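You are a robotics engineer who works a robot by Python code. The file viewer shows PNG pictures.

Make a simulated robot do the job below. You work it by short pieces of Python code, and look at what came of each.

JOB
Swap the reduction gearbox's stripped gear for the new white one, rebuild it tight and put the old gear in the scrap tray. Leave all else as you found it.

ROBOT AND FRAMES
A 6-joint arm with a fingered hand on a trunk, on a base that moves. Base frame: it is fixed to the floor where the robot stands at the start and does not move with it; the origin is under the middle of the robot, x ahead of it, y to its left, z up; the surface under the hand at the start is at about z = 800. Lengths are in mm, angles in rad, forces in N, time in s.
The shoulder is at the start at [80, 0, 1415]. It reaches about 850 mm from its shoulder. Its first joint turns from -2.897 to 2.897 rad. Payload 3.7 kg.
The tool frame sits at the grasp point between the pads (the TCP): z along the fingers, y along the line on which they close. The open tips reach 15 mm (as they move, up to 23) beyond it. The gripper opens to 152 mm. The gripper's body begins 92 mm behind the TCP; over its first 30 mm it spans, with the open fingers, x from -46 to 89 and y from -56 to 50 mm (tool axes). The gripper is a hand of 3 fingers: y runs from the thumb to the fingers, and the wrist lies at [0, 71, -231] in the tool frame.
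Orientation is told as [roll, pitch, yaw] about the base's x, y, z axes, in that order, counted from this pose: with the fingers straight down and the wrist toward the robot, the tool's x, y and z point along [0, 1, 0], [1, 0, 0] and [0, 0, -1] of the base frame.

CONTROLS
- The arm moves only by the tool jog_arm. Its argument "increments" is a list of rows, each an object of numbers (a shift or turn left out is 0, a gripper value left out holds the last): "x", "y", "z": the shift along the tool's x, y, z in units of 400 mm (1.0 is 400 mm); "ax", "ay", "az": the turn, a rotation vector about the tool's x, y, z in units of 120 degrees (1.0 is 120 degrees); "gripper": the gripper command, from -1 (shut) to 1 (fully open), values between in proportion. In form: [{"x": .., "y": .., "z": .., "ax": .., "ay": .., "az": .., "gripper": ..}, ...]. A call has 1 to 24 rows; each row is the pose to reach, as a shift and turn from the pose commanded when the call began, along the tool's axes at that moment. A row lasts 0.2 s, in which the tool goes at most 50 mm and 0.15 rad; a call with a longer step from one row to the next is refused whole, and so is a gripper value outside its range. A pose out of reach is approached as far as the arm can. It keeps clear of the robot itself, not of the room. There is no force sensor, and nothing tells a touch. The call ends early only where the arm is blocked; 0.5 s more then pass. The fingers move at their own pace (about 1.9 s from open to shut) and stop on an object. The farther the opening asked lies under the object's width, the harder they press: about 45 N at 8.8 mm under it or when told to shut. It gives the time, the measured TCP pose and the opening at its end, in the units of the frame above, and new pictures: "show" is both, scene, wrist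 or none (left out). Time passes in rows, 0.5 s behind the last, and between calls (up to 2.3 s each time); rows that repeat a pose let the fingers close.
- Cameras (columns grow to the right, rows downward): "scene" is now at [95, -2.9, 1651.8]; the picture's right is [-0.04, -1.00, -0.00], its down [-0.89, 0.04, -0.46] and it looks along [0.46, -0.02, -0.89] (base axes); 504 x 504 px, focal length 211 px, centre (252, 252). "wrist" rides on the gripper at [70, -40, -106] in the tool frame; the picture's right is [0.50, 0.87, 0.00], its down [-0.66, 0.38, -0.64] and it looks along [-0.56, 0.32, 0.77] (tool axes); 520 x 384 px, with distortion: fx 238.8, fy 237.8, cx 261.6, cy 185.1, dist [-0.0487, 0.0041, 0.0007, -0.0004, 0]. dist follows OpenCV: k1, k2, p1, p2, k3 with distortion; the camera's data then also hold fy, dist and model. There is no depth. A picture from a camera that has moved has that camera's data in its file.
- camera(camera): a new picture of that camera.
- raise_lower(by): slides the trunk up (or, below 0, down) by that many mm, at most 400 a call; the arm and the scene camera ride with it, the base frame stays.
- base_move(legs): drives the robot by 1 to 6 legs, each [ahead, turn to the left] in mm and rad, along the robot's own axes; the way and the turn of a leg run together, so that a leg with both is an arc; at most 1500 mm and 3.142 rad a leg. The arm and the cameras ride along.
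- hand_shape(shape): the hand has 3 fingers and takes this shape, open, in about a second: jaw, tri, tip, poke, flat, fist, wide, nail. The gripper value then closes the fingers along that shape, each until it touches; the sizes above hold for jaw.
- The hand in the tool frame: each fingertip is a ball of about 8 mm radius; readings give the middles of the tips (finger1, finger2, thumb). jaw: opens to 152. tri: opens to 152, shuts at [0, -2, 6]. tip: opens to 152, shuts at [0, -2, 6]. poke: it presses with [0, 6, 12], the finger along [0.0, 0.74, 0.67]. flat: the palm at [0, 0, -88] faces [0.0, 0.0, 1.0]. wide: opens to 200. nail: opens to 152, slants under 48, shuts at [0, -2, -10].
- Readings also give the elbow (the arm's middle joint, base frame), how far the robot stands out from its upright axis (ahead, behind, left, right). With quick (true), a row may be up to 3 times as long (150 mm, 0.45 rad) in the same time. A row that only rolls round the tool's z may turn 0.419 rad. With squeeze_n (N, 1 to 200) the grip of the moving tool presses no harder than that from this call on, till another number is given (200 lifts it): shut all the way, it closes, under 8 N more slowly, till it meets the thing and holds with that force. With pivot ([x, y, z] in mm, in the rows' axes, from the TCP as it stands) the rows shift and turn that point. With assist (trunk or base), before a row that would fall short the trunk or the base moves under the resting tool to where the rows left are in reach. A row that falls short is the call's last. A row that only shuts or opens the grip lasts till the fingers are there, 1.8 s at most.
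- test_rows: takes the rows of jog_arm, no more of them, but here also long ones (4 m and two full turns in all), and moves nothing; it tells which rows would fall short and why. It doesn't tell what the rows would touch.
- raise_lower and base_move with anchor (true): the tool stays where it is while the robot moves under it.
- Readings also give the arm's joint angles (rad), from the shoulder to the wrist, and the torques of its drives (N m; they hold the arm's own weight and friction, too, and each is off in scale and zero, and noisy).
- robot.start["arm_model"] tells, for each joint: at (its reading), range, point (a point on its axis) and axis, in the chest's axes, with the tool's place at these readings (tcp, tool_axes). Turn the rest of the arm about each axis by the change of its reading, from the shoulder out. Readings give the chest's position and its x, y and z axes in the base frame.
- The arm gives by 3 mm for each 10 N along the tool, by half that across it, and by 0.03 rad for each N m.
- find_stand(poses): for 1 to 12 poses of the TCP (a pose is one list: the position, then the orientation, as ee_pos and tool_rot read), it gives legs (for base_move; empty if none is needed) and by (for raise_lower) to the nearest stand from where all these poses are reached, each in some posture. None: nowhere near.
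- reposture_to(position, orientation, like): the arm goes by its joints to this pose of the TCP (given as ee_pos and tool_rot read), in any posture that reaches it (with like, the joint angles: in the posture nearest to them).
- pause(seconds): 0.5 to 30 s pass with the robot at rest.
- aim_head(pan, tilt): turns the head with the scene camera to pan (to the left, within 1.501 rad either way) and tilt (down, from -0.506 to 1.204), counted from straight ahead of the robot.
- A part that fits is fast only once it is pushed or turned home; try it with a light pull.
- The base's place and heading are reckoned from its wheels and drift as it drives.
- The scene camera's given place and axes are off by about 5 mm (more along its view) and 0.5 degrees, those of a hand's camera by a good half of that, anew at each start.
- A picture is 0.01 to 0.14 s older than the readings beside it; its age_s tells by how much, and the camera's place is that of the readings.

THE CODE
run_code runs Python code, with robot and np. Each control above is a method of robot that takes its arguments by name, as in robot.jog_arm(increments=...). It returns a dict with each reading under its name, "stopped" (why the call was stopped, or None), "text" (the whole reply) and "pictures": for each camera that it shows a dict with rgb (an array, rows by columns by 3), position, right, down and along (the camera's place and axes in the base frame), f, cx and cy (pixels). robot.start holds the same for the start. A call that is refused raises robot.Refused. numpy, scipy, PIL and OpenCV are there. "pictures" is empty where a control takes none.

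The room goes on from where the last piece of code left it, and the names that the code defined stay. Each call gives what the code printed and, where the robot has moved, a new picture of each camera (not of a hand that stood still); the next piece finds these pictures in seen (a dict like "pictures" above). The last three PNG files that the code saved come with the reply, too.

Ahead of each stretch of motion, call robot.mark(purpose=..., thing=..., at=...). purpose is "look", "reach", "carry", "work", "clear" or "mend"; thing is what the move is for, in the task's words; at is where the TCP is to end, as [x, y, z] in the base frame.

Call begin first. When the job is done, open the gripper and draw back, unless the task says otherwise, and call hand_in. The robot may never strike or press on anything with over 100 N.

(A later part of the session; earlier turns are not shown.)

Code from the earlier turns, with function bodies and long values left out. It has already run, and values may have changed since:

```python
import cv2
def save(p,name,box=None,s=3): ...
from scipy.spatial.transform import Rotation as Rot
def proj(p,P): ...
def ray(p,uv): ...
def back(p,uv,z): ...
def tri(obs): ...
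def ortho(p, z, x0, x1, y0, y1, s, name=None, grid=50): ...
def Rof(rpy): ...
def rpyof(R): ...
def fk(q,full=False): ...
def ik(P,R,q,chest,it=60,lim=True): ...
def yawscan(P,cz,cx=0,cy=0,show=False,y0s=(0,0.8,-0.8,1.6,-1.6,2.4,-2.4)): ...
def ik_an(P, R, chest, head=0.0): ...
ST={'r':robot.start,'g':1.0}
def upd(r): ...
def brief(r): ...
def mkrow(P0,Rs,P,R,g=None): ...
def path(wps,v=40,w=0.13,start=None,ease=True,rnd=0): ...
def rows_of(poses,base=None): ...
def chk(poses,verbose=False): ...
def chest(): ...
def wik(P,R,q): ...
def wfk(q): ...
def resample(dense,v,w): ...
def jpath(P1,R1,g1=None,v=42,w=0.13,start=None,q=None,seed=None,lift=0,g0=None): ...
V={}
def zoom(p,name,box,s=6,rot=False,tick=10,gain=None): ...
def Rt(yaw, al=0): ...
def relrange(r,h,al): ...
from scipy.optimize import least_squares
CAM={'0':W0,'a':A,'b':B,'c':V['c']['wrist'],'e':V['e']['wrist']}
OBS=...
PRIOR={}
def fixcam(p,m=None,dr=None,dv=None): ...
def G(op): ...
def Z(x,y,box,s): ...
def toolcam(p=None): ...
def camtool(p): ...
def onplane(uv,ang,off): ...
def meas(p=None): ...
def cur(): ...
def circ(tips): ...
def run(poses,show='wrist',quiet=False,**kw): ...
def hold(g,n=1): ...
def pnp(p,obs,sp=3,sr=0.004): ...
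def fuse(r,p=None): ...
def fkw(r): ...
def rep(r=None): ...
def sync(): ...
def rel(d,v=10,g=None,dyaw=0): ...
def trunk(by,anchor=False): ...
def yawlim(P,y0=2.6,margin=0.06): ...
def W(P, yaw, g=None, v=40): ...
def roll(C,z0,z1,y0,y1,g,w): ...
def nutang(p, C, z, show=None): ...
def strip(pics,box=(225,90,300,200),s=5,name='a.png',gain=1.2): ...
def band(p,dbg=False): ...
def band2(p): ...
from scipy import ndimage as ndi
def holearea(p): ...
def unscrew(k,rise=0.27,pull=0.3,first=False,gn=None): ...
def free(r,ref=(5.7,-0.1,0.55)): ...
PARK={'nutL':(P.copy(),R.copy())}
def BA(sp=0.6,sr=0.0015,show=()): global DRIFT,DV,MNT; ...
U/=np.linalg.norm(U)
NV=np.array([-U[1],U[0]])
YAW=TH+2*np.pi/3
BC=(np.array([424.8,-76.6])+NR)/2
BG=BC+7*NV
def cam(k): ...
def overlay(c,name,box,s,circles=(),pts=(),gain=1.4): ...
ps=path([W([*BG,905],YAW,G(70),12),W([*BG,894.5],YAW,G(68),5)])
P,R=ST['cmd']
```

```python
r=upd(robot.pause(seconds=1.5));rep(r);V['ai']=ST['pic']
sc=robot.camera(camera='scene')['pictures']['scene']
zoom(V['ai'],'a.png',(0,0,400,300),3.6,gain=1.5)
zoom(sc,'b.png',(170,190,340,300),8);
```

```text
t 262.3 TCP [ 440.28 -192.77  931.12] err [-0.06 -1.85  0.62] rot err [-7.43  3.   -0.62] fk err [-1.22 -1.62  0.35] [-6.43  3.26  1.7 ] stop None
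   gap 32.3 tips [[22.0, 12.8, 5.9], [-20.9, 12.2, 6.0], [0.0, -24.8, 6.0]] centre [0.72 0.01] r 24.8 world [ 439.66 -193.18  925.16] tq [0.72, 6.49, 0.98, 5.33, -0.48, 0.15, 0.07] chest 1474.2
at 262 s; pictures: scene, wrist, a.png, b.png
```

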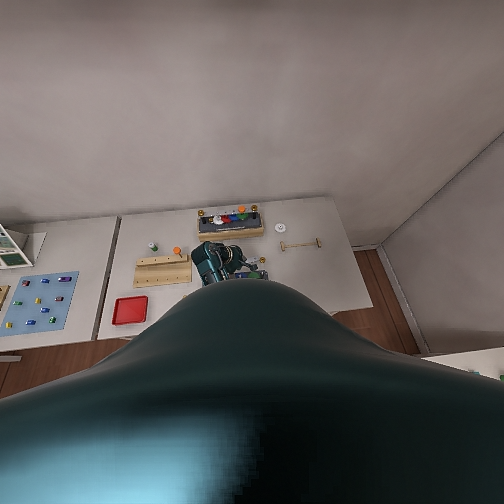

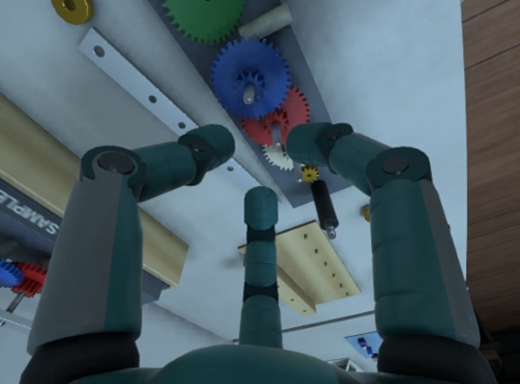

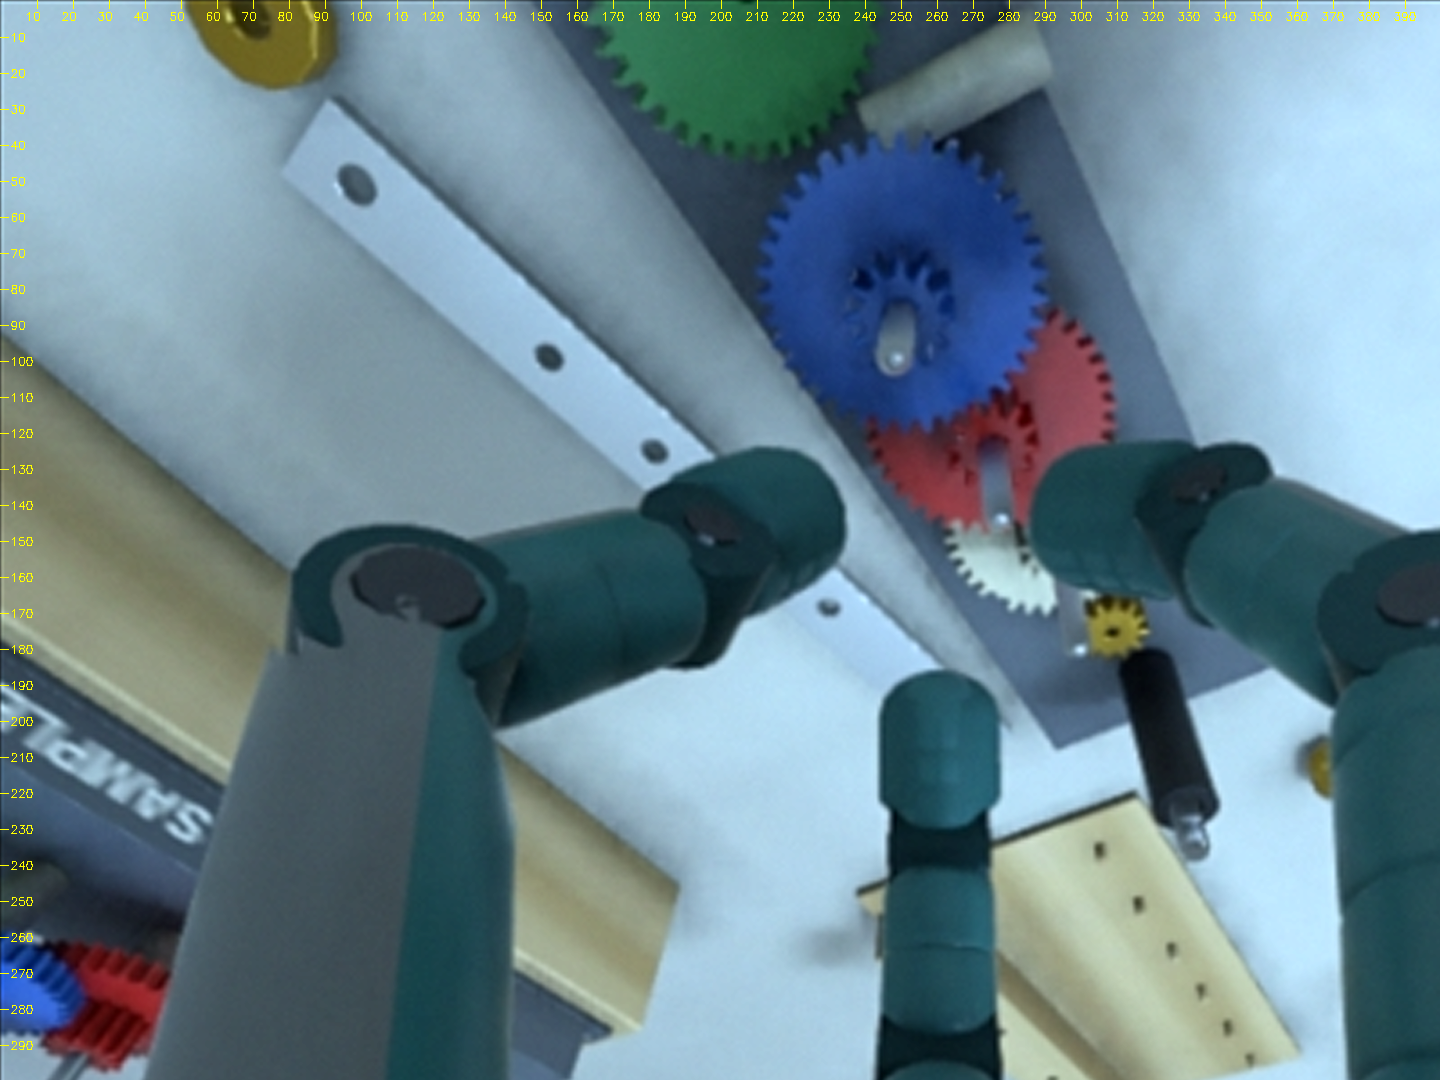

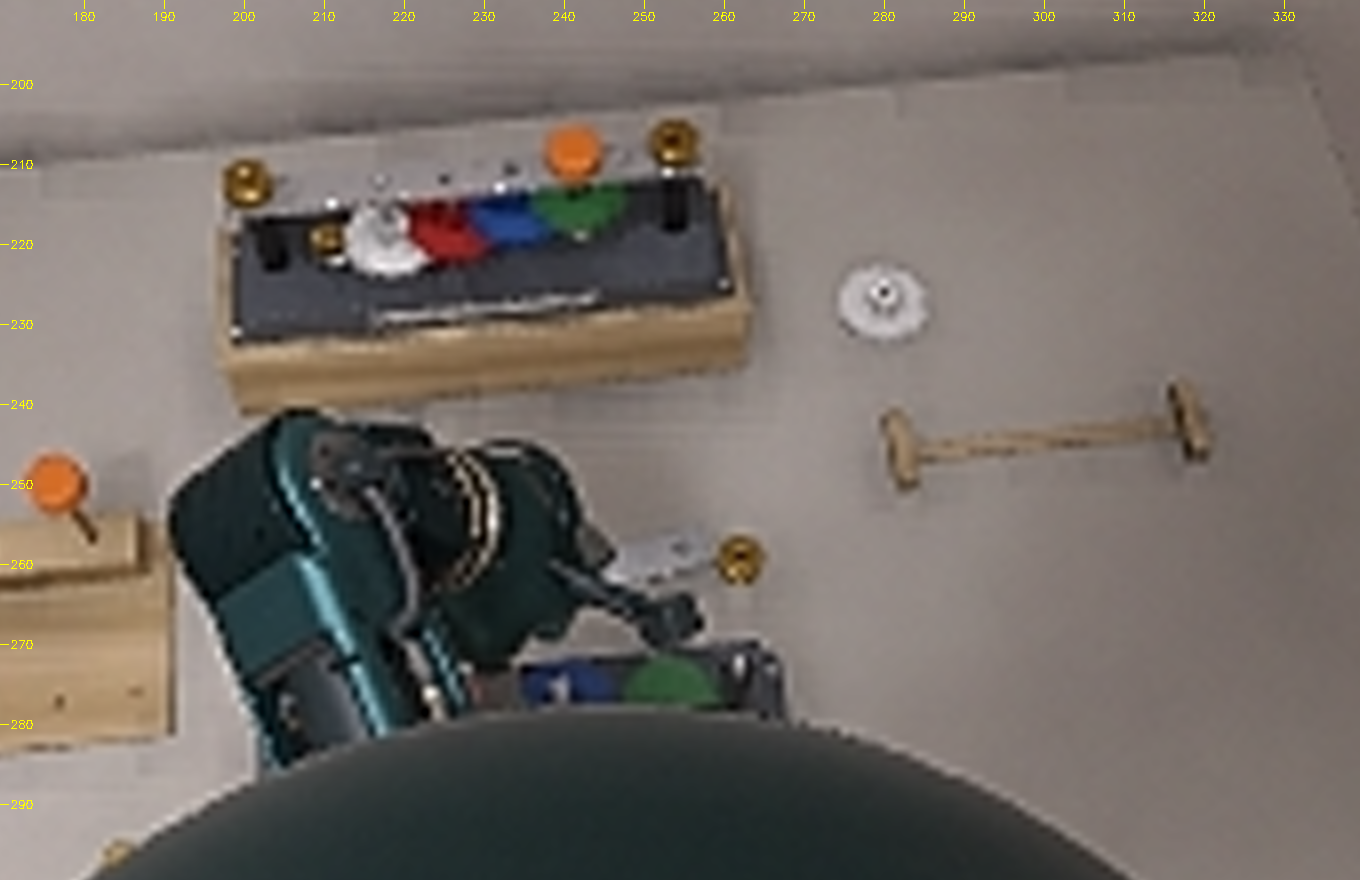

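```python
c=fixcam(V['ai'])
for n,uv,z in [('sleeve',(239,32.5),831),('sleeve',(290,13),831),('bridge holeR',(98.7,51),804.5),('s4',(152,99),804.5),('s3',(181.3,125),804.5),('s1',(229.5,168),804.5),('green',(204,0),844)]:
    print(n,back(c,uv,z))
robot.mark(purpose='mend',thing='fallen sleeve and green gear',at=[425,-275,935])
ps=path([W([425,-275,935],YAW,G(60),25)]);print(chk(ps))
r=run(ps);V['aj']=ST['pic']
zoom(ST['pic'],'a.png',(160,10,380,200),6,gain=1.5);
```

```text
sleeve [ 430.96 -247.15  831.  ]
sleeve [ 392.7  -241.76  831.  ]
bridge holeR [ 550.85 -290.27  804.5 ]
s4 [ 538.38 -234.99  804.5 ]
s3 [ 530.06 -199.57  804.5 ]
s1 [ 513.8  -129.23  804.5 ]
green [ 440.27 -274.42  844.  ]
([], np.float64(0.07), array([-0.14, -0.05,  0.  ,  1.88, -0.61, -1.49, -2.09]))
t 263.6 TCP [ 425.02 -275.38  935.5 ] err [-1.38 -2.78  0.5 ] rot err [-2.49  4.38 -0.7 ] fk err [-2.36 -3.36  0.59] [-3.46  6.11  1.06] stop None
   gap 59.0 tips [[32.2, 19.0, 6.5], [-33.1, 19.8, 6.3], [0.6, -38.9, 5.4]] centre [-0.7  -0.62] r 38.3 world [ 425.92 -275.49  929.43] tq [0.54, 4.99, 1.01, 5.49, -0.5, 0.39, 0.05] chest 1475.2
at 264 s; pictures: scene, wrist, a.png
```

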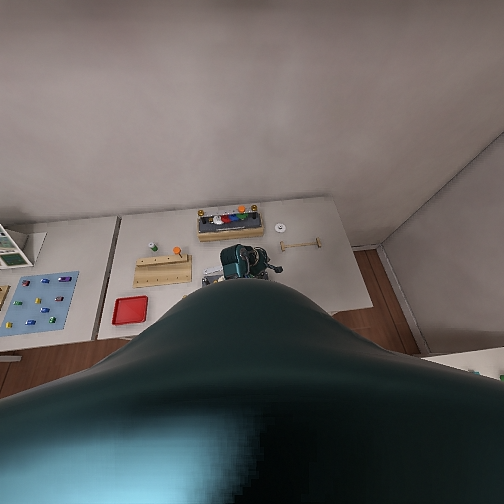

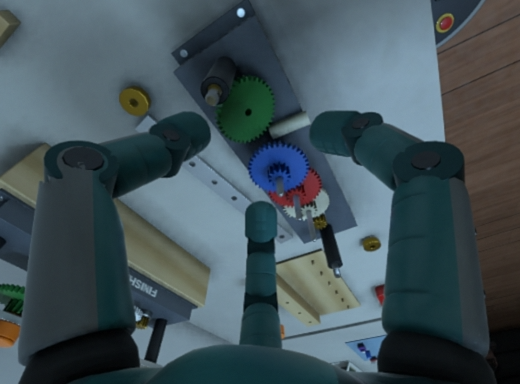

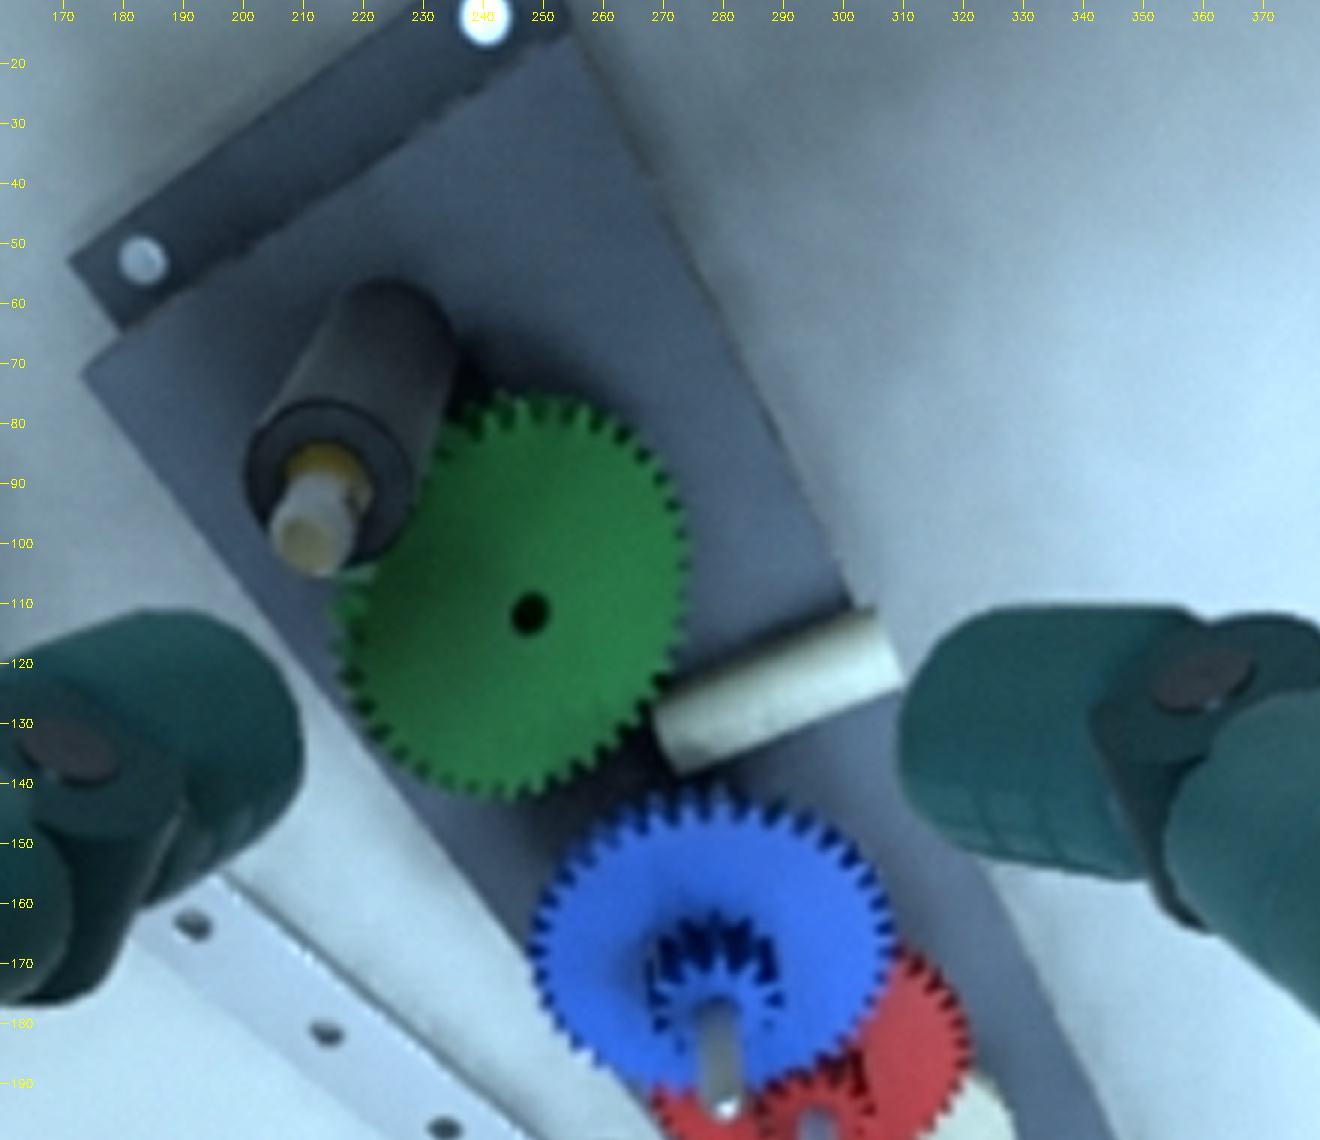

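```python
b=(160,10);s=6
CAM['aj']=V['aj'];OBS['aj']={n:Z(*p,b,s) for n,p in dict(scB=(143,260),scF=(486,18),flB=(67,261),bBR=(81,377),studR=(311,545),t3=(726,1107)).items()}
CAM['ai']=V['ai'];OBS['ai']={n:Z(*p,(0,0),3.6) for n,p in dict(t3=(896,357),t2=(1001,519),t1=(1080,649),bBL=(1058,748),peg1=(1100,851),plL=(680,886),studL=(1194,848)).items()}
OBS['ad'].update({n:Z(*p,(160,0),6) for n,p in dict(t3=(540,609),t2=(712,885),t1=(848,1099)).items()})
PRIOR['studR']=(np.array([439.1,-311.1,899.]),np.array([0.4,0.4,10]));PRIOR['studL']=(np.array([424.8,-76.6,899.]),np.array([0.4,0.4,10]))
PRIOR['t1']=(np.array([429.05,-147.4,893.]),np.array([1,1,10]));PRIOR['t2']=(np.array([431.2,-183.4,893.]),np.array([1,1,10]));PRIOR['t3']=(np.array([433.35,-219.4,893.]),np.array([1,1,10]))
BA(show=('studR','studL','t1','t2','t3'))
def gmask(p,col):
    a=p['rgb'].astype(float);R_,G_,B_=a[...,0],a[...,1],a[...,2]
    if col=='green': return (G_>1.25*B_)&(G_>1.4*R_)&(G_>22)
    if col=='blue': return (B_>1.55*G_)&(B_>1.8*R_)&(B_>25)
    if col=='red': return (R_>1.3*G_)&(R_>1.25*B_)&(R_>22)
def hullpts(m,box=None):
    m=m.copy()
    if box: k=np.zeros_like(m);k[box[1]:box[3],box[0]:box[2]]=True;m&=k
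    lab,n=ndi.label(m);m=lab==(1+np.argmax(np.bincount(lab.ravel())[1:]))
    ys,xs=np.nonzero(m);h=cv2.convexHull(np.c_[xs,ys].astype(np.int32))[:,0].astype(float);return h,m
def circ3(C,n,rad,N=90):
    n=n/np.linalg.norm(n);a=np.cross(n,[1,0,0.]) if abs(n[0])<0.9 else np.cross(n,[0,1,0.]);a/=np.linalg.norm(a);b_=np.cross(n,a);t=np.linspace(0,2*np.pi,N,endpoint=False)
    return C+rad*(np.outer(np.cos(t),a)+np.outer(np.sin(t),b_))
def sdist(poly,pts):
    h=cv2.convexHull(poly.astype(np.float32));return np.array([-cv2.pointPolygonTest(h,(float(x),float(y)),True) for x,y in pts])
obs=[]
for k in('aj','ai'):
    h,m=hullpts(gmask(CAM[k],'green'),(150,0,300,150));h=h[h[:,1]>2]
    if k=='aj': h=h[~((h[:,0]<236)&(h[:,1]<108))]
    obs.append((cam(k),h))
bore=Z(531,613,b,s)
def f(x):
    C=x[:3];n=np.array([x[3],x[4],1.]);n/=np.linalg.norm(n);res=[]
    for c,h in obs: res.append(sdist(np.r_[proj(c,circ3(C,n,28.3)),proj(c,circ3(C-6*n,n,28.3))],h)+0.4)
    res.append(3*(proj(cam('aj'),C)[0]-bore));return np.concatenate(res)
for x0 in([440,-274,846,-0.4,0.5],[440,-274,846,0.5,-0.5],[440,-274,846,-0.5,-0.5],[440,-274,846,0.5,0.5]):
    s_=least_squares(f,x0,diff_step=1e-3,x_scale=[1,1,1,.05,.05]);n=np.array([*s_.x[3:],1]);n/=np.linalg.norm(n);print(s_.x[:3],n,np.degrees(np.arccos(n[2])),np.degrees(np.arctan2(n[1],n[0])),s_.cost,len(s_.fun))
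```

```text
mount [0.9  1.26 4.17] [-1.15 -3.22  1.44] sd [0.28 0.94 1.06] [1.49 1.56 1.38] drift [ 4.91 -1.25 -6.47] cost 58.6
  studR [ 438.95 -310.86  899.34] [0.38 0.35 1.95]
  studL [424.87 -76.61 897.67] [0.31 0.4  1.48]
  t1 [ 428.87 -147.33  893.24] [0.36 0.97 1.84]
  t2 [ 431.09 -183.38  893.62] [0.42 0.93 2.19]
  t3 [ 433.52 -219.45  894.51] [0.38 0.53 1.71]
  view r {'plL': [0.4, -1.5]}
[ 434.9  -276.25  845.83] [-0.61  0.22  0.76] 40.23779520066586 160.2189708954044 15.240755545060917 44
[ 438.6  -276.37  838.5 ] [-0.05 -0.61  0.79] 37.503739832067126 -94.39043922649121 129.45059316809377 44
[ 434.9  -276.25  845.83] [-0.61  0.22  0.76] 40.24057100650023 160.22933279601122 15.240764866119331 44
[ 434.9  -276.25  845.83] [-0.61  0.22  0.76] 40.23934357969508 160.2203357479921 15.240735029260264 44
at 264 s; pictures: none, as the robot has not moved
```

```python
GREEN0=(np.array([434.9,-276.25,845.8]),np.array([-0.61,0.22,0.76]))
SH=[np.array([429.0,-147.4]),np.array([431.15,-183.4]),np.array([433.35,-219.4]),np.array([435.55,-255.35])]
WZ=[838.5,849.5,860.5,871.5]
cs=[(*SH[2],860.5,28.5),(*SH[2],854.5,28.5),(*SH[2],873.5,10.5),(*SH[1],849.5,28.5),(*SH[1],862.5,10.5)]
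overlay(cam('aj'),'a.png',(240,130,335,225),12,cs,gain=1.2)
overlay(cam('ai'),'b.png',(200,25,330,175),8,cs,gain=1.6)
tc=toolcam()
for nm,rr_,pts in [('open',84,[(440,95),(467,158.5),(77.5,95.5),(53,155.5)]),('44',44,[(372,118.5),(438,160),(160,131),(69,157)]),('18',18.3,[(322,137.5),(383,167.5),(209,153),(124,164)])]:
    print(nm,[tuple(map(float,onplane(p,a,o))) for p,a,o in zip(pts,[np.radians(30)]*2+[np.radians(-90)]*2,[11,13,11,13])])
```

```text
open [(79.5, -21.7), (67.8, -55.5), (79.7, -21.5), (67.8, -53.8)]
44 [(56.9, -17.1), (62.5, -52.4), (50.3, -20.8), (64.8, -52.3)]
18 [(36.8, -14.1), (50.0, -47.2), (30.0, -20.8), (52.8, -47.1)]
at 264 s; pictures: a.png, b.png
```

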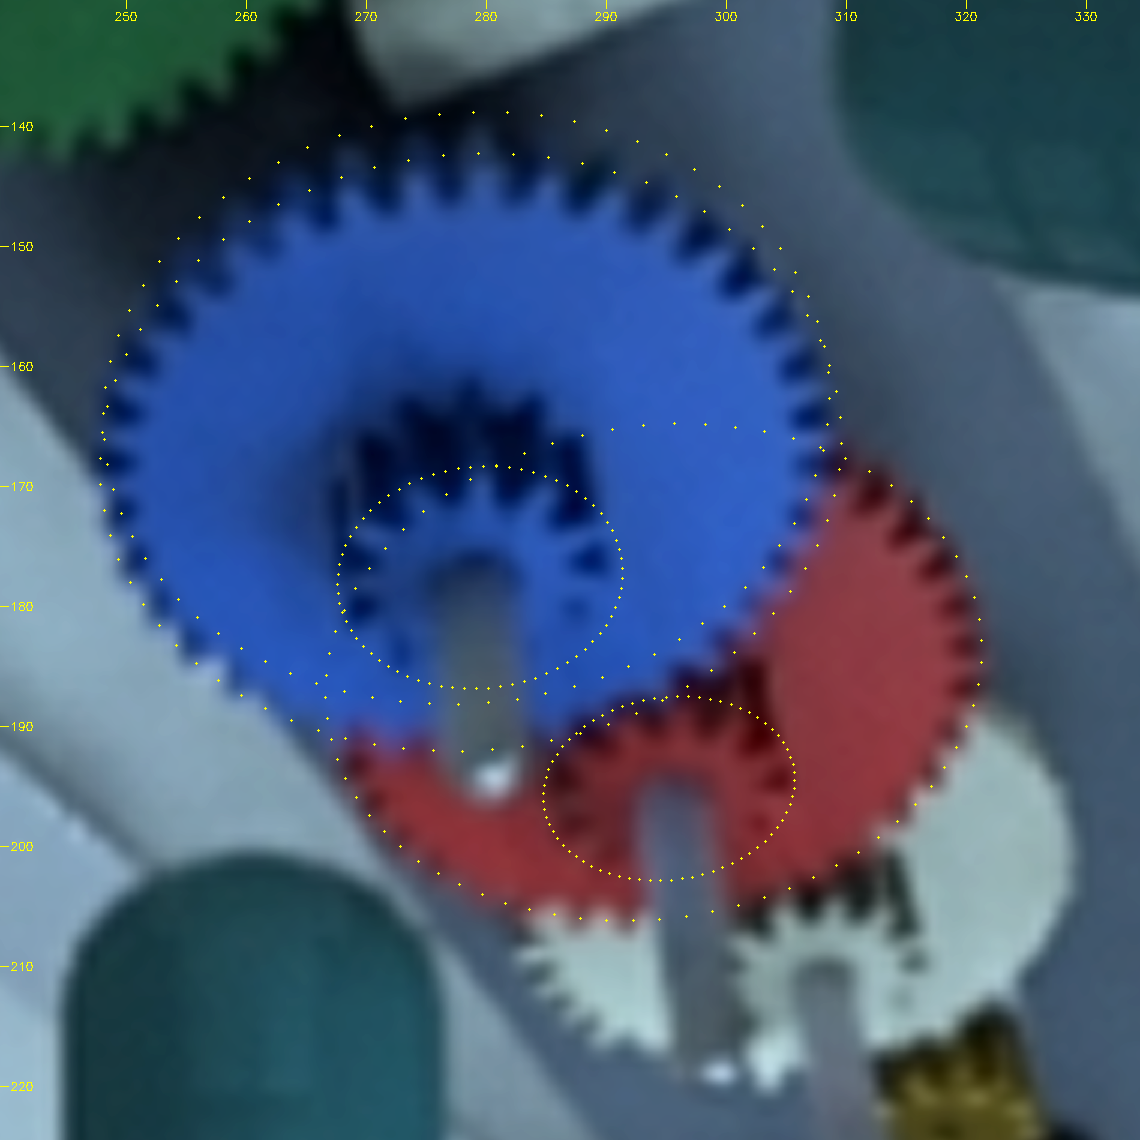

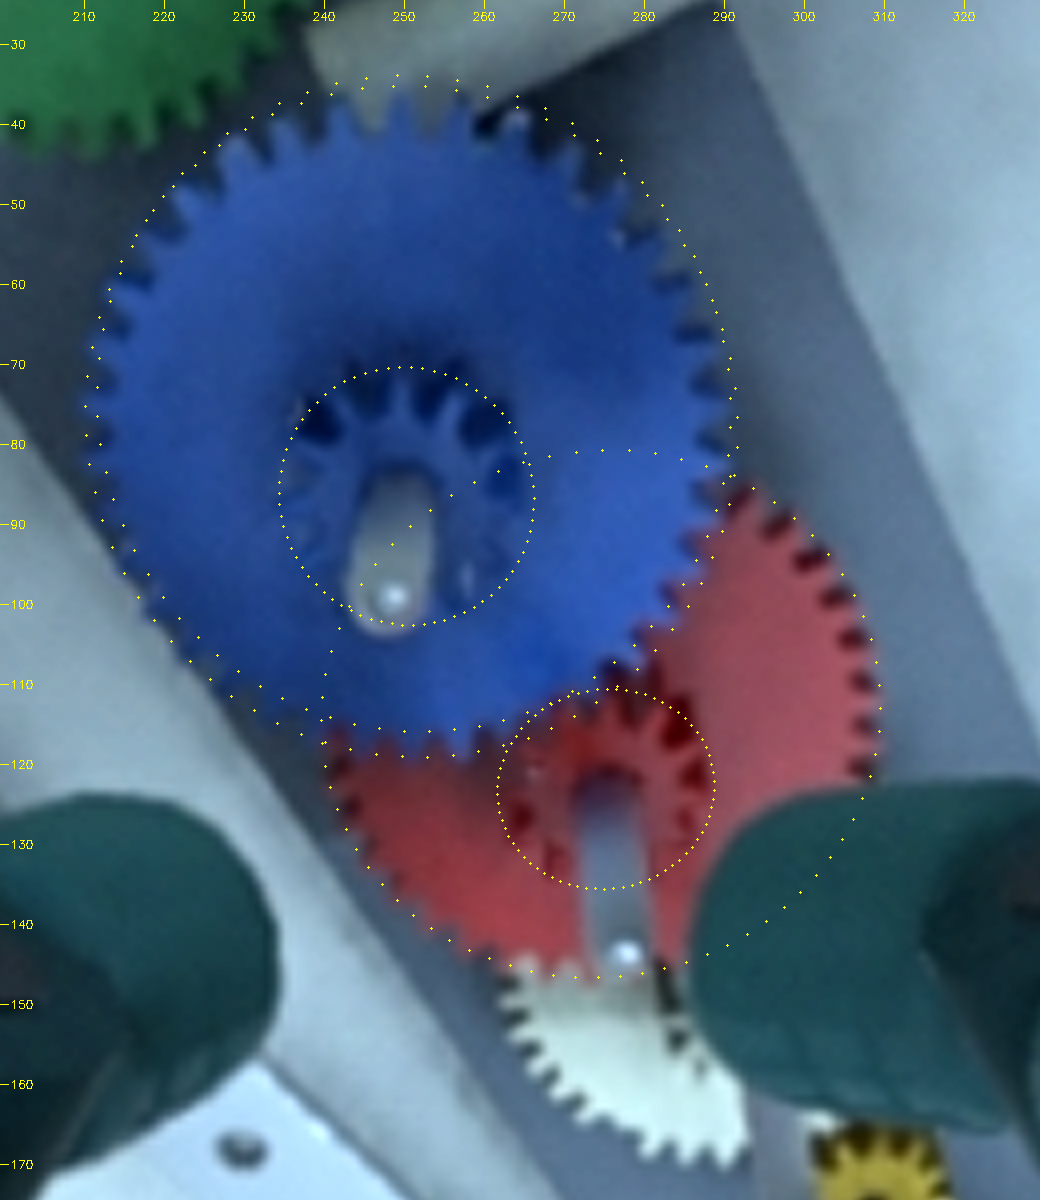

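```python
def handspheres(r,cam_=True):
    dj=np.array([np.interp(r,[8,18.3,44,84],[24,33,53.5,80]),np.interp(r,[8,18.3,44,84],[-16,-17.5,-19,-21.5])])
    kn=np.array([np.interp(r,[8,18.3,44,84],[45,51.5,63.5,68]),np.interp(r,[8,18.3,44,84],[-44,-47,-52,-54.5])])
    chain=[(np.array([r,6.]),9.5),(dj,11),(kn,14),(np.array([38,-100.]),15)];S=[];L=[]
    for nm,a in(('f1',30),('f2',150),('th',-90)):
        e=np.array([np.cos(np.radians(a)),np.sin(np.radians(a))])
        for li,((p0,r0),(p1,r1)) in enumerate(zip(chain[:-1],chain[1:])):
            for s in np.linspace(0,1,8,endpoint=False):
                p=p0+(p1-p0)*s;rad=r0+(r1-r0)*s if li!=1 else (11 if s<0.7 else 14);S.append([*(p[0]*e),p[1],rad]);L.append(f'{nm}{li}.{s:.1f}')
    for a in np.linspace(0,6.28,10,endpoint=False):
        for z in(-108,-128):S.append([36*np.cos(a),36*np.sin(a),z,18]);L.append('palm')
    S.append([76,-44,-114,22]);L.append('cam')
    for s in np.linspace(0.2,1,5):S.append([0,71*s,-135-96*s,48]);L.append('wrist')
    return np.array(S),L
def cyl(x,y,z0,z1,r): return ('c',x,y,z0,z1,r)
def box(c,half,z0,z1): return ('b',c,half,z0,z1)
def odist(o,P):
    if o[0]=='c':
        dr=np.hypot(P[:,0]-o[1],P[:,1]-o[2])-o[5];dz=np.maximum(o[3]-P[:,2],P[:,2]-o[4])
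    elif o[0]=='b':
        d=P[:,:2]-o[1];a=np.abs(d@NV)-o[2][0];b_=np.abs(d@U)-o[2][1];dr=np.where((a>0)&(b_>0),np.hypot(a,b_),np.maximum(a,b_));dz=np.maximum(o[3]-P[:,2],P[:,2]-o[4])
    elif o[0]=='o':  # oriented cylinder: centre, axis, half length, radius
        d=P-o[1];h=d@o[2];dr=np.linalg.norm(d-np.outer(h,o[2]),axis=1)-o[4];dz=np.abs(h)-o[3]
    return np.where((dr>0)&(dz>0),np.hypot(dr,dz),np.maximum(dr,dz))
gn=GREEN0[1]/np.linalg.norm(GREEN0[1])
OB={'table':box(np.array([590.,-190]),(335,590),760,800.5),'base':box(BC,(40,137),800,825.5),'postR':cyl(439.1,-311,825,887,8),'studR':cyl(439.1,-311,887,899.5,3),'postL':cyl(424.8,-76.6,825,887,8),'studL':cyl(424.8,-76.6,887,899.5,3),
 'motor':cyl(426.8,-111.5,825,842,10.5),'knob':cyl(562.4,51.8,888,904,14),'knobshaft':cyl(562.4,51.8,830,890,3),'rail':box(np.array([556.9,141.8]),(15,120),800,831),'sample':box(np.array([715.,-177]),(52,160),800,965),
 'nutR':cyl(538,-322.6,800,814,13.5),'nutL':cyl(372.3,21.8,800,814,13.5),
 'gwheel':('o',GREEN0[0]-3*gn,gn,3,28.3),'gpin':('o',GREEN0[0]-12.5*gn,gn,6.5,10.5),'sleeve':('o',np.array([411.8,-244.5,831.3]),np.array([0.99,-0.14,0]),19.3,5.8)}
for i in range(3):
    OB[f'sh{i+1}']=cyl(*SH[i],825,894,2.5);OB[f'sl{i+1}']=cyl(*SH[i],825,WZ[i]-6,5.8);OB[f'w{i+1}']=cyl(*SH[i],WZ[i]-6,WZ[i],28.3);OB[f'p{i+1}']=cyl(*SH[i],WZ[i],WZ[i]+13.5,10.5)
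def clear(P,R,r,skip=(),top=4,pr=True):
    S,L=handspheres(r);Wd=np.array(P)+S[:,:3]@R.T;out=[]
    for n,o in OB.items():
        if n in skip:continue
        d=odist(o,Wd)-S[:,3];i=int(np.argmin(d));out.append((round(float(d[i]),1),n,L[i]))
    out.sort()
    if pr:print(out[:top])
    return out
clear([*SH[2],876],Rof([0,0,YAW]),24,top=6)
robot.mark(purpose='reach',thing='blue gear',at=[*SH[2],876])
BIAS=np.array([-1.3,-2.4,0.3]);RB=Rot.from_rotvec([-0.004,0.003,-0.003]).as_matrix()
ps=path([W([432,-226,925],YAW,G(36),18),W([*SH[2],912],YAW,G(32),8),W([*SH[2],886],YAW,G(32),9),W([*SH[2],876.5],YAW,G(32),4)])
r=run(ps);V['ak']=ST['pic']
zoom(ST['pic'],'a.png',(170,60,350,240),6,gain=1.5);
```

```text
[(0.0, 'w3', 'f10.0.0'), (1.8, 'p2', 'f20.0.0'), (4.0, 'p3', 'f10.0.0'), (5.1, 'sh2', 'f20.0.6'), (11.0, 'w2', 'f20.0.0'), (12.0, 'sh3', 'f10.0.0')]
t 266.0 TCP [ 433.37 -218.9   876.94] err [-1.28 -1.9   0.74] rot err [-3.08  6.29  0.34] fk err [-1.59 -2.64  0.89] [-4.77  6.64  2.06] stop None
   gap 30.2 tips [[21.0, 12.3, 6.0], [-21.5, 12.4, 5.4], [-0.3, -23.8, 6.1]] centre [-0.28  0.52] r 24.3 world [ 433.29 -218.3   871.11] tq [0.43, 6.21, 1.25, 5.07, -0.47, 0.23, 0.11] chest 1475.2
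at 266 s; pictures: scene, wrist, a.png
```

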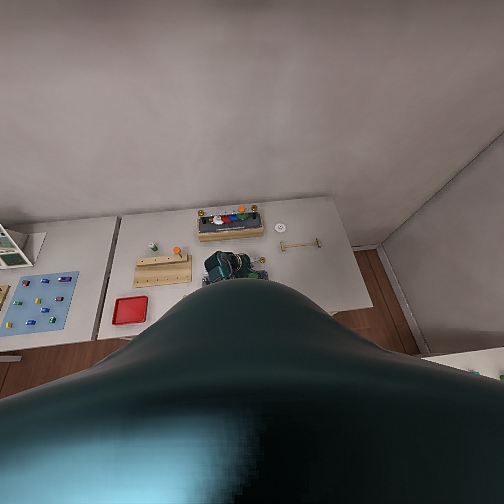

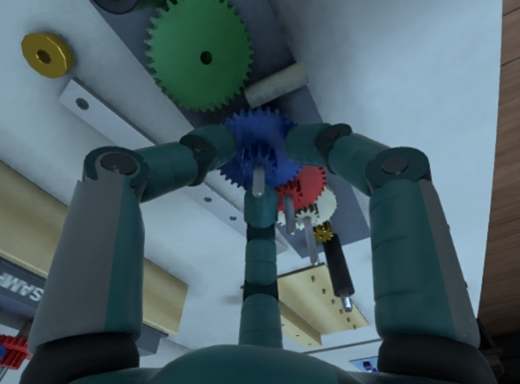

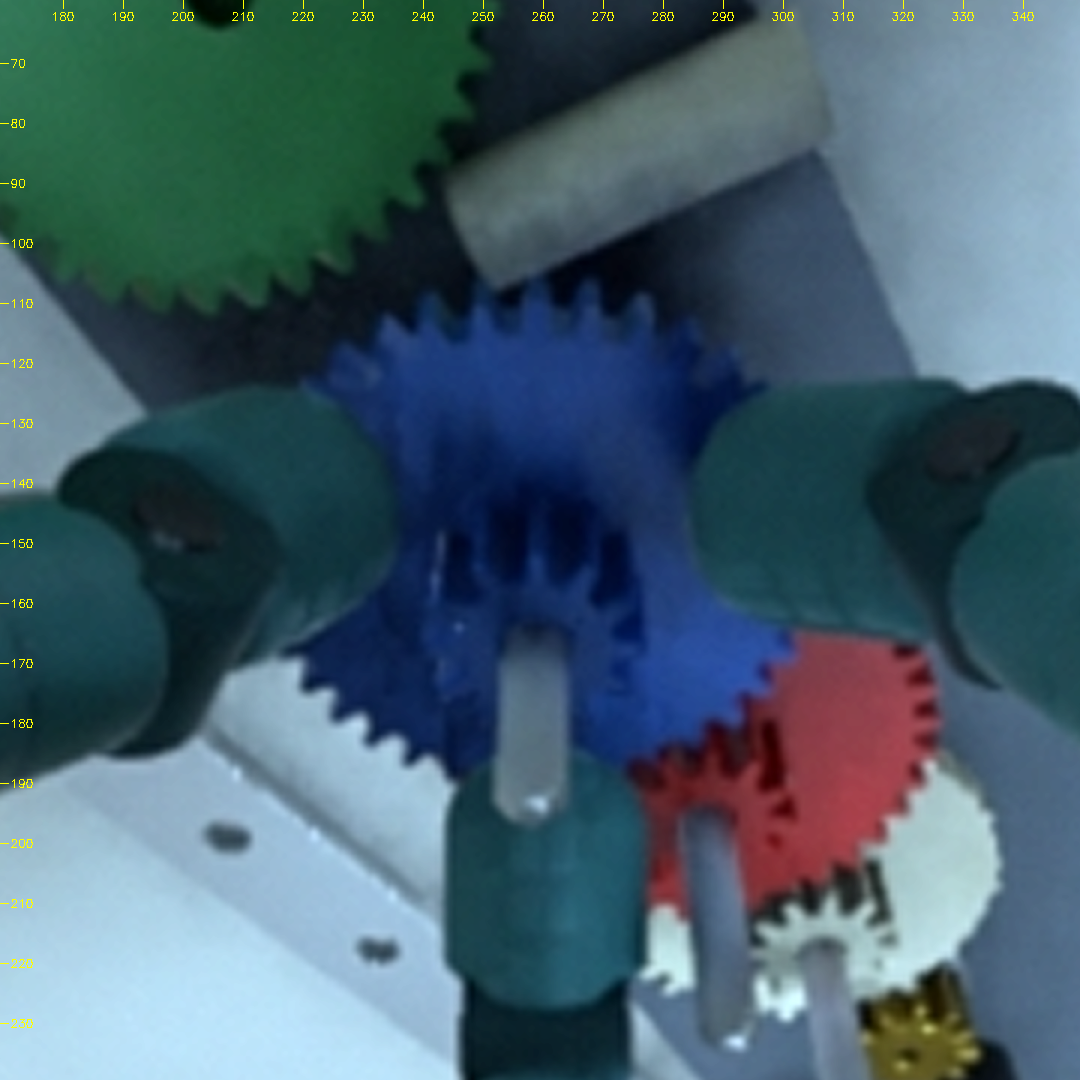

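```python
ps=rel([0.8,-0.6,-0.8]);ps+=[(ps[-1][0],ps[-1][1],-1)]
r=run(ps,squeeze_n=15);V['al']=ST['pic'];GRASP={'blue':(ST['cmd'],ST['pic'])}
robot.mark(purpose='carry',thing='blue gear',at=list(ST['cmd'][0]+[0,0,8]))
r=run(rel([0,0,8],2.7));V['am']=ST['pic']
strip([V['al'],V['am']],(200,90,330,240),5.5,gain=1.5)
```

```text
t 267.5 TCP [ 435.24 -219.13  875.74] err [-0.21 -1.53  0.34] rot err [-3.06  4.95  1.72] fk err [-0.92 -2.57  1.57] [-4.35  4.37  2.94] stop None
   gap 9.4 tips [[11.8, 6.9, 5.0], [-12.7, 7.1, 7.1], [0.3, -11.9, 5.5]] centre [-0.49  1.5 ] r 13.4 world [ 434.8  -217.6   869.88] tq [0.01, 5.3, 1.03, 4.83, -0.39, 0.16, 0.06] chest 1475.2
t 268.4 TCP [ 434.34 -219.39  883.65] err [-1.11 -1.79  0.25] rot err [-3.02  4.17  2.9 ] fk err [-1.1  -2.35  1.28] [-3.25  4.22  4.78] stop None
   gap 9.3 tips [[11.8, 6.9, 5.0], [-12.7, 7.1, 7.1], [0.3, -11.9, 5.5]] centre [-0.49  1.5 ] r 13.4 world [ 433.91 -217.86  877.79] tq [0.21, 5.34, 1.45, 5.13, -0.44, 0.08, 0.01] chest 1475.2
at 268 s; pictures: scene, wrist, a.png
```

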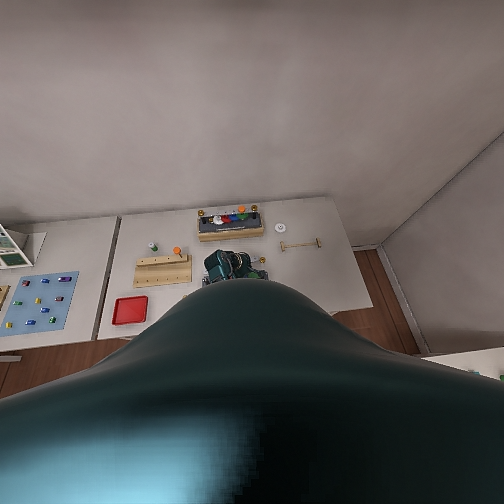

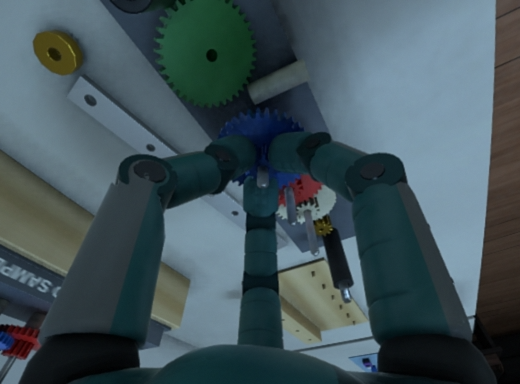

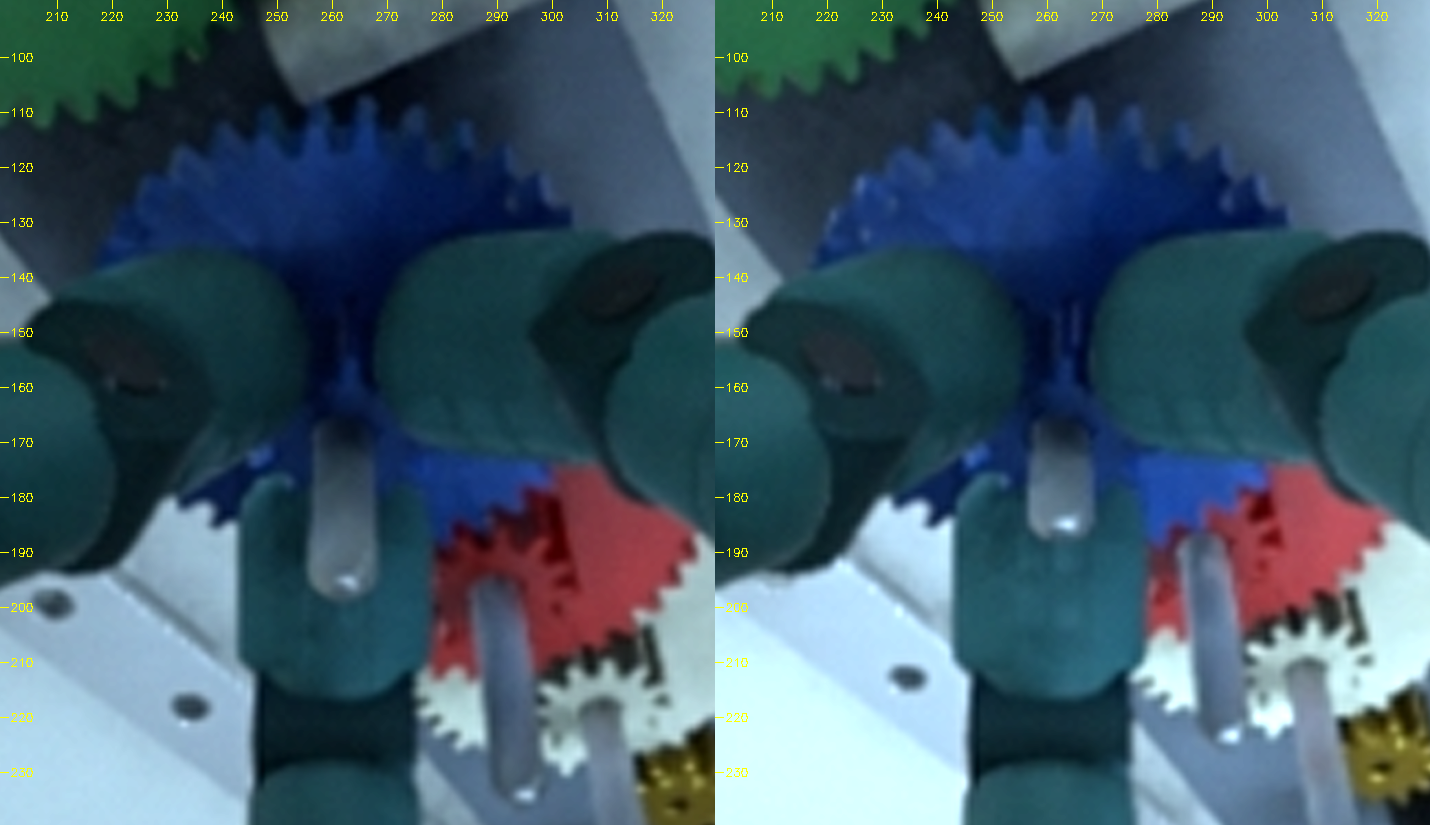

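```python
PB=np.array([368.,-455.])
robot.mark(purpose='carry',thing='blue gear, to the table',at=[*PB,822])
r=run(rel([0,0,50],7));V['an']=ST['pic']
zoom(ST['pic'],'a.png',(190,50,350,220),6,gain=1.5)
ps=path([W([400,-345,932],YAW),W([375,-430,905],YAW),W([*PB,860],YAW),W([*PB,832],YAW,None,14),W([*PB,822],YAW,None,4)]);print(chk(ps))
```

```text
t 270.5 TCP [ 434.96 -220.04  933.59] err [-0.49 -2.44  0.19] rot err [-3.68  5.08  1.89] fk err [-0.8  -2.26  0.21] [-3.69  5.39  4.62] stop None
   gap 9.3 tips [[11.8, 6.9, 5.0], [-12.7, 7.1, 7.1], [0.3, -11.9, 5.5]] centre [-0.49  1.5 ] r 13.4 world [ 434.52 -218.51  927.72] tq [0.35, 6.33, 1.25, 5.12, -0.46, 0.22, 0.1] chest 1474.4
([], np.float64(0.12), array([ 0.57, -0.07,  0.  ,  1.47, -0.37, -0.78, -2.55]))
at 270 s; pictures: scene, wrist, a.png
```

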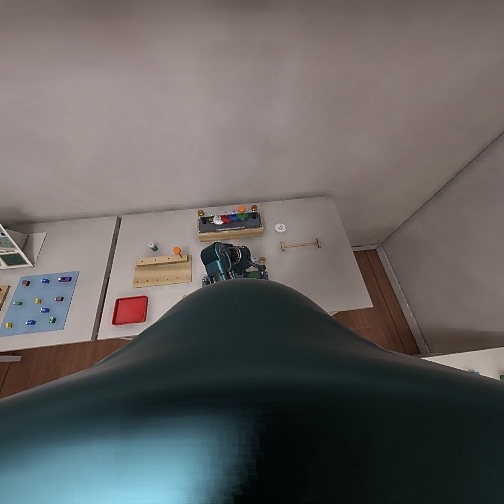

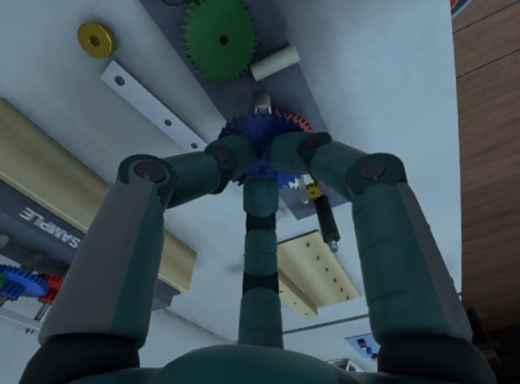

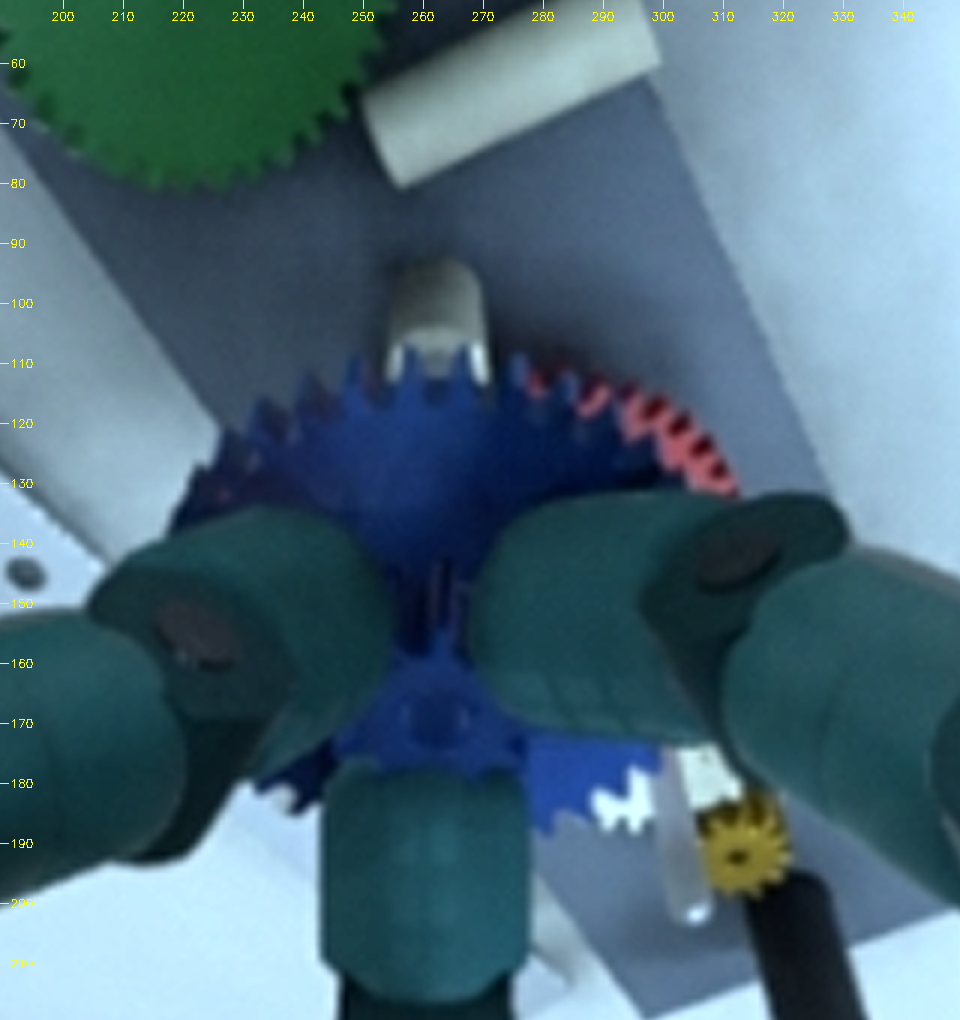

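```python
r=run(ps);V['ao']=ST['pic']
P,R=ST['cmd'];PARK['blue']=(P.copy(),R.copy())
robot.mark(purpose='clear',thing='blue gear',at=[*PB,850])
r=run([(P+[0,0,0.7],R,-1),(P+[0,0,0.7],R,G(32))]);V['ap']=ST['pic']
strip([V['ao'],V['ap']],(200,90,330,240),5.5,gain=1.5)
```

```text
t 273.8 TCP [ 368.2  -455.47  822.45] err [-1.1  -2.87  0.75] rot err [-4.14  5.39  2.39] fk err [-1.95 -2.55  1.64] [-4.83  6.07  2.47] stop None
   gap 10.8 tips [[11.8, 6.9, 5.0], [-11.5, 6.4, 7.4], [0.3, -11.9, 5.5]] centre [0.27 1.04] r 12.9 world [ 367.38 -454.76  816.48] tq [0.18, 4.17, 1.1, 5.33, -0.21, 0.53, 0.07] chest 1474.5
t 275.2 TCP [ 368.   -455.35  822.56] err [-1.3  -2.75  0.16] rot err [-3.97  5.4   2.35] fk err [-1.41 -2.42  1.46] [-3.81  4.13  1.79] stop None
   gap 31.9 tips [[21.5, 12.0, 6.4], [-20.9, 12.2, 6.0], [-0.5, -24.3, 6.2]] centre [0.24 0.07] r 24.4 world [ 367.74 -455.43  816.36] tq [0.29, 5.06, 1.22, 5.45, -0.15, 0.51, 0.05] chest 1474.5
at 275 s; pictures: scene, wrist, a.png
```

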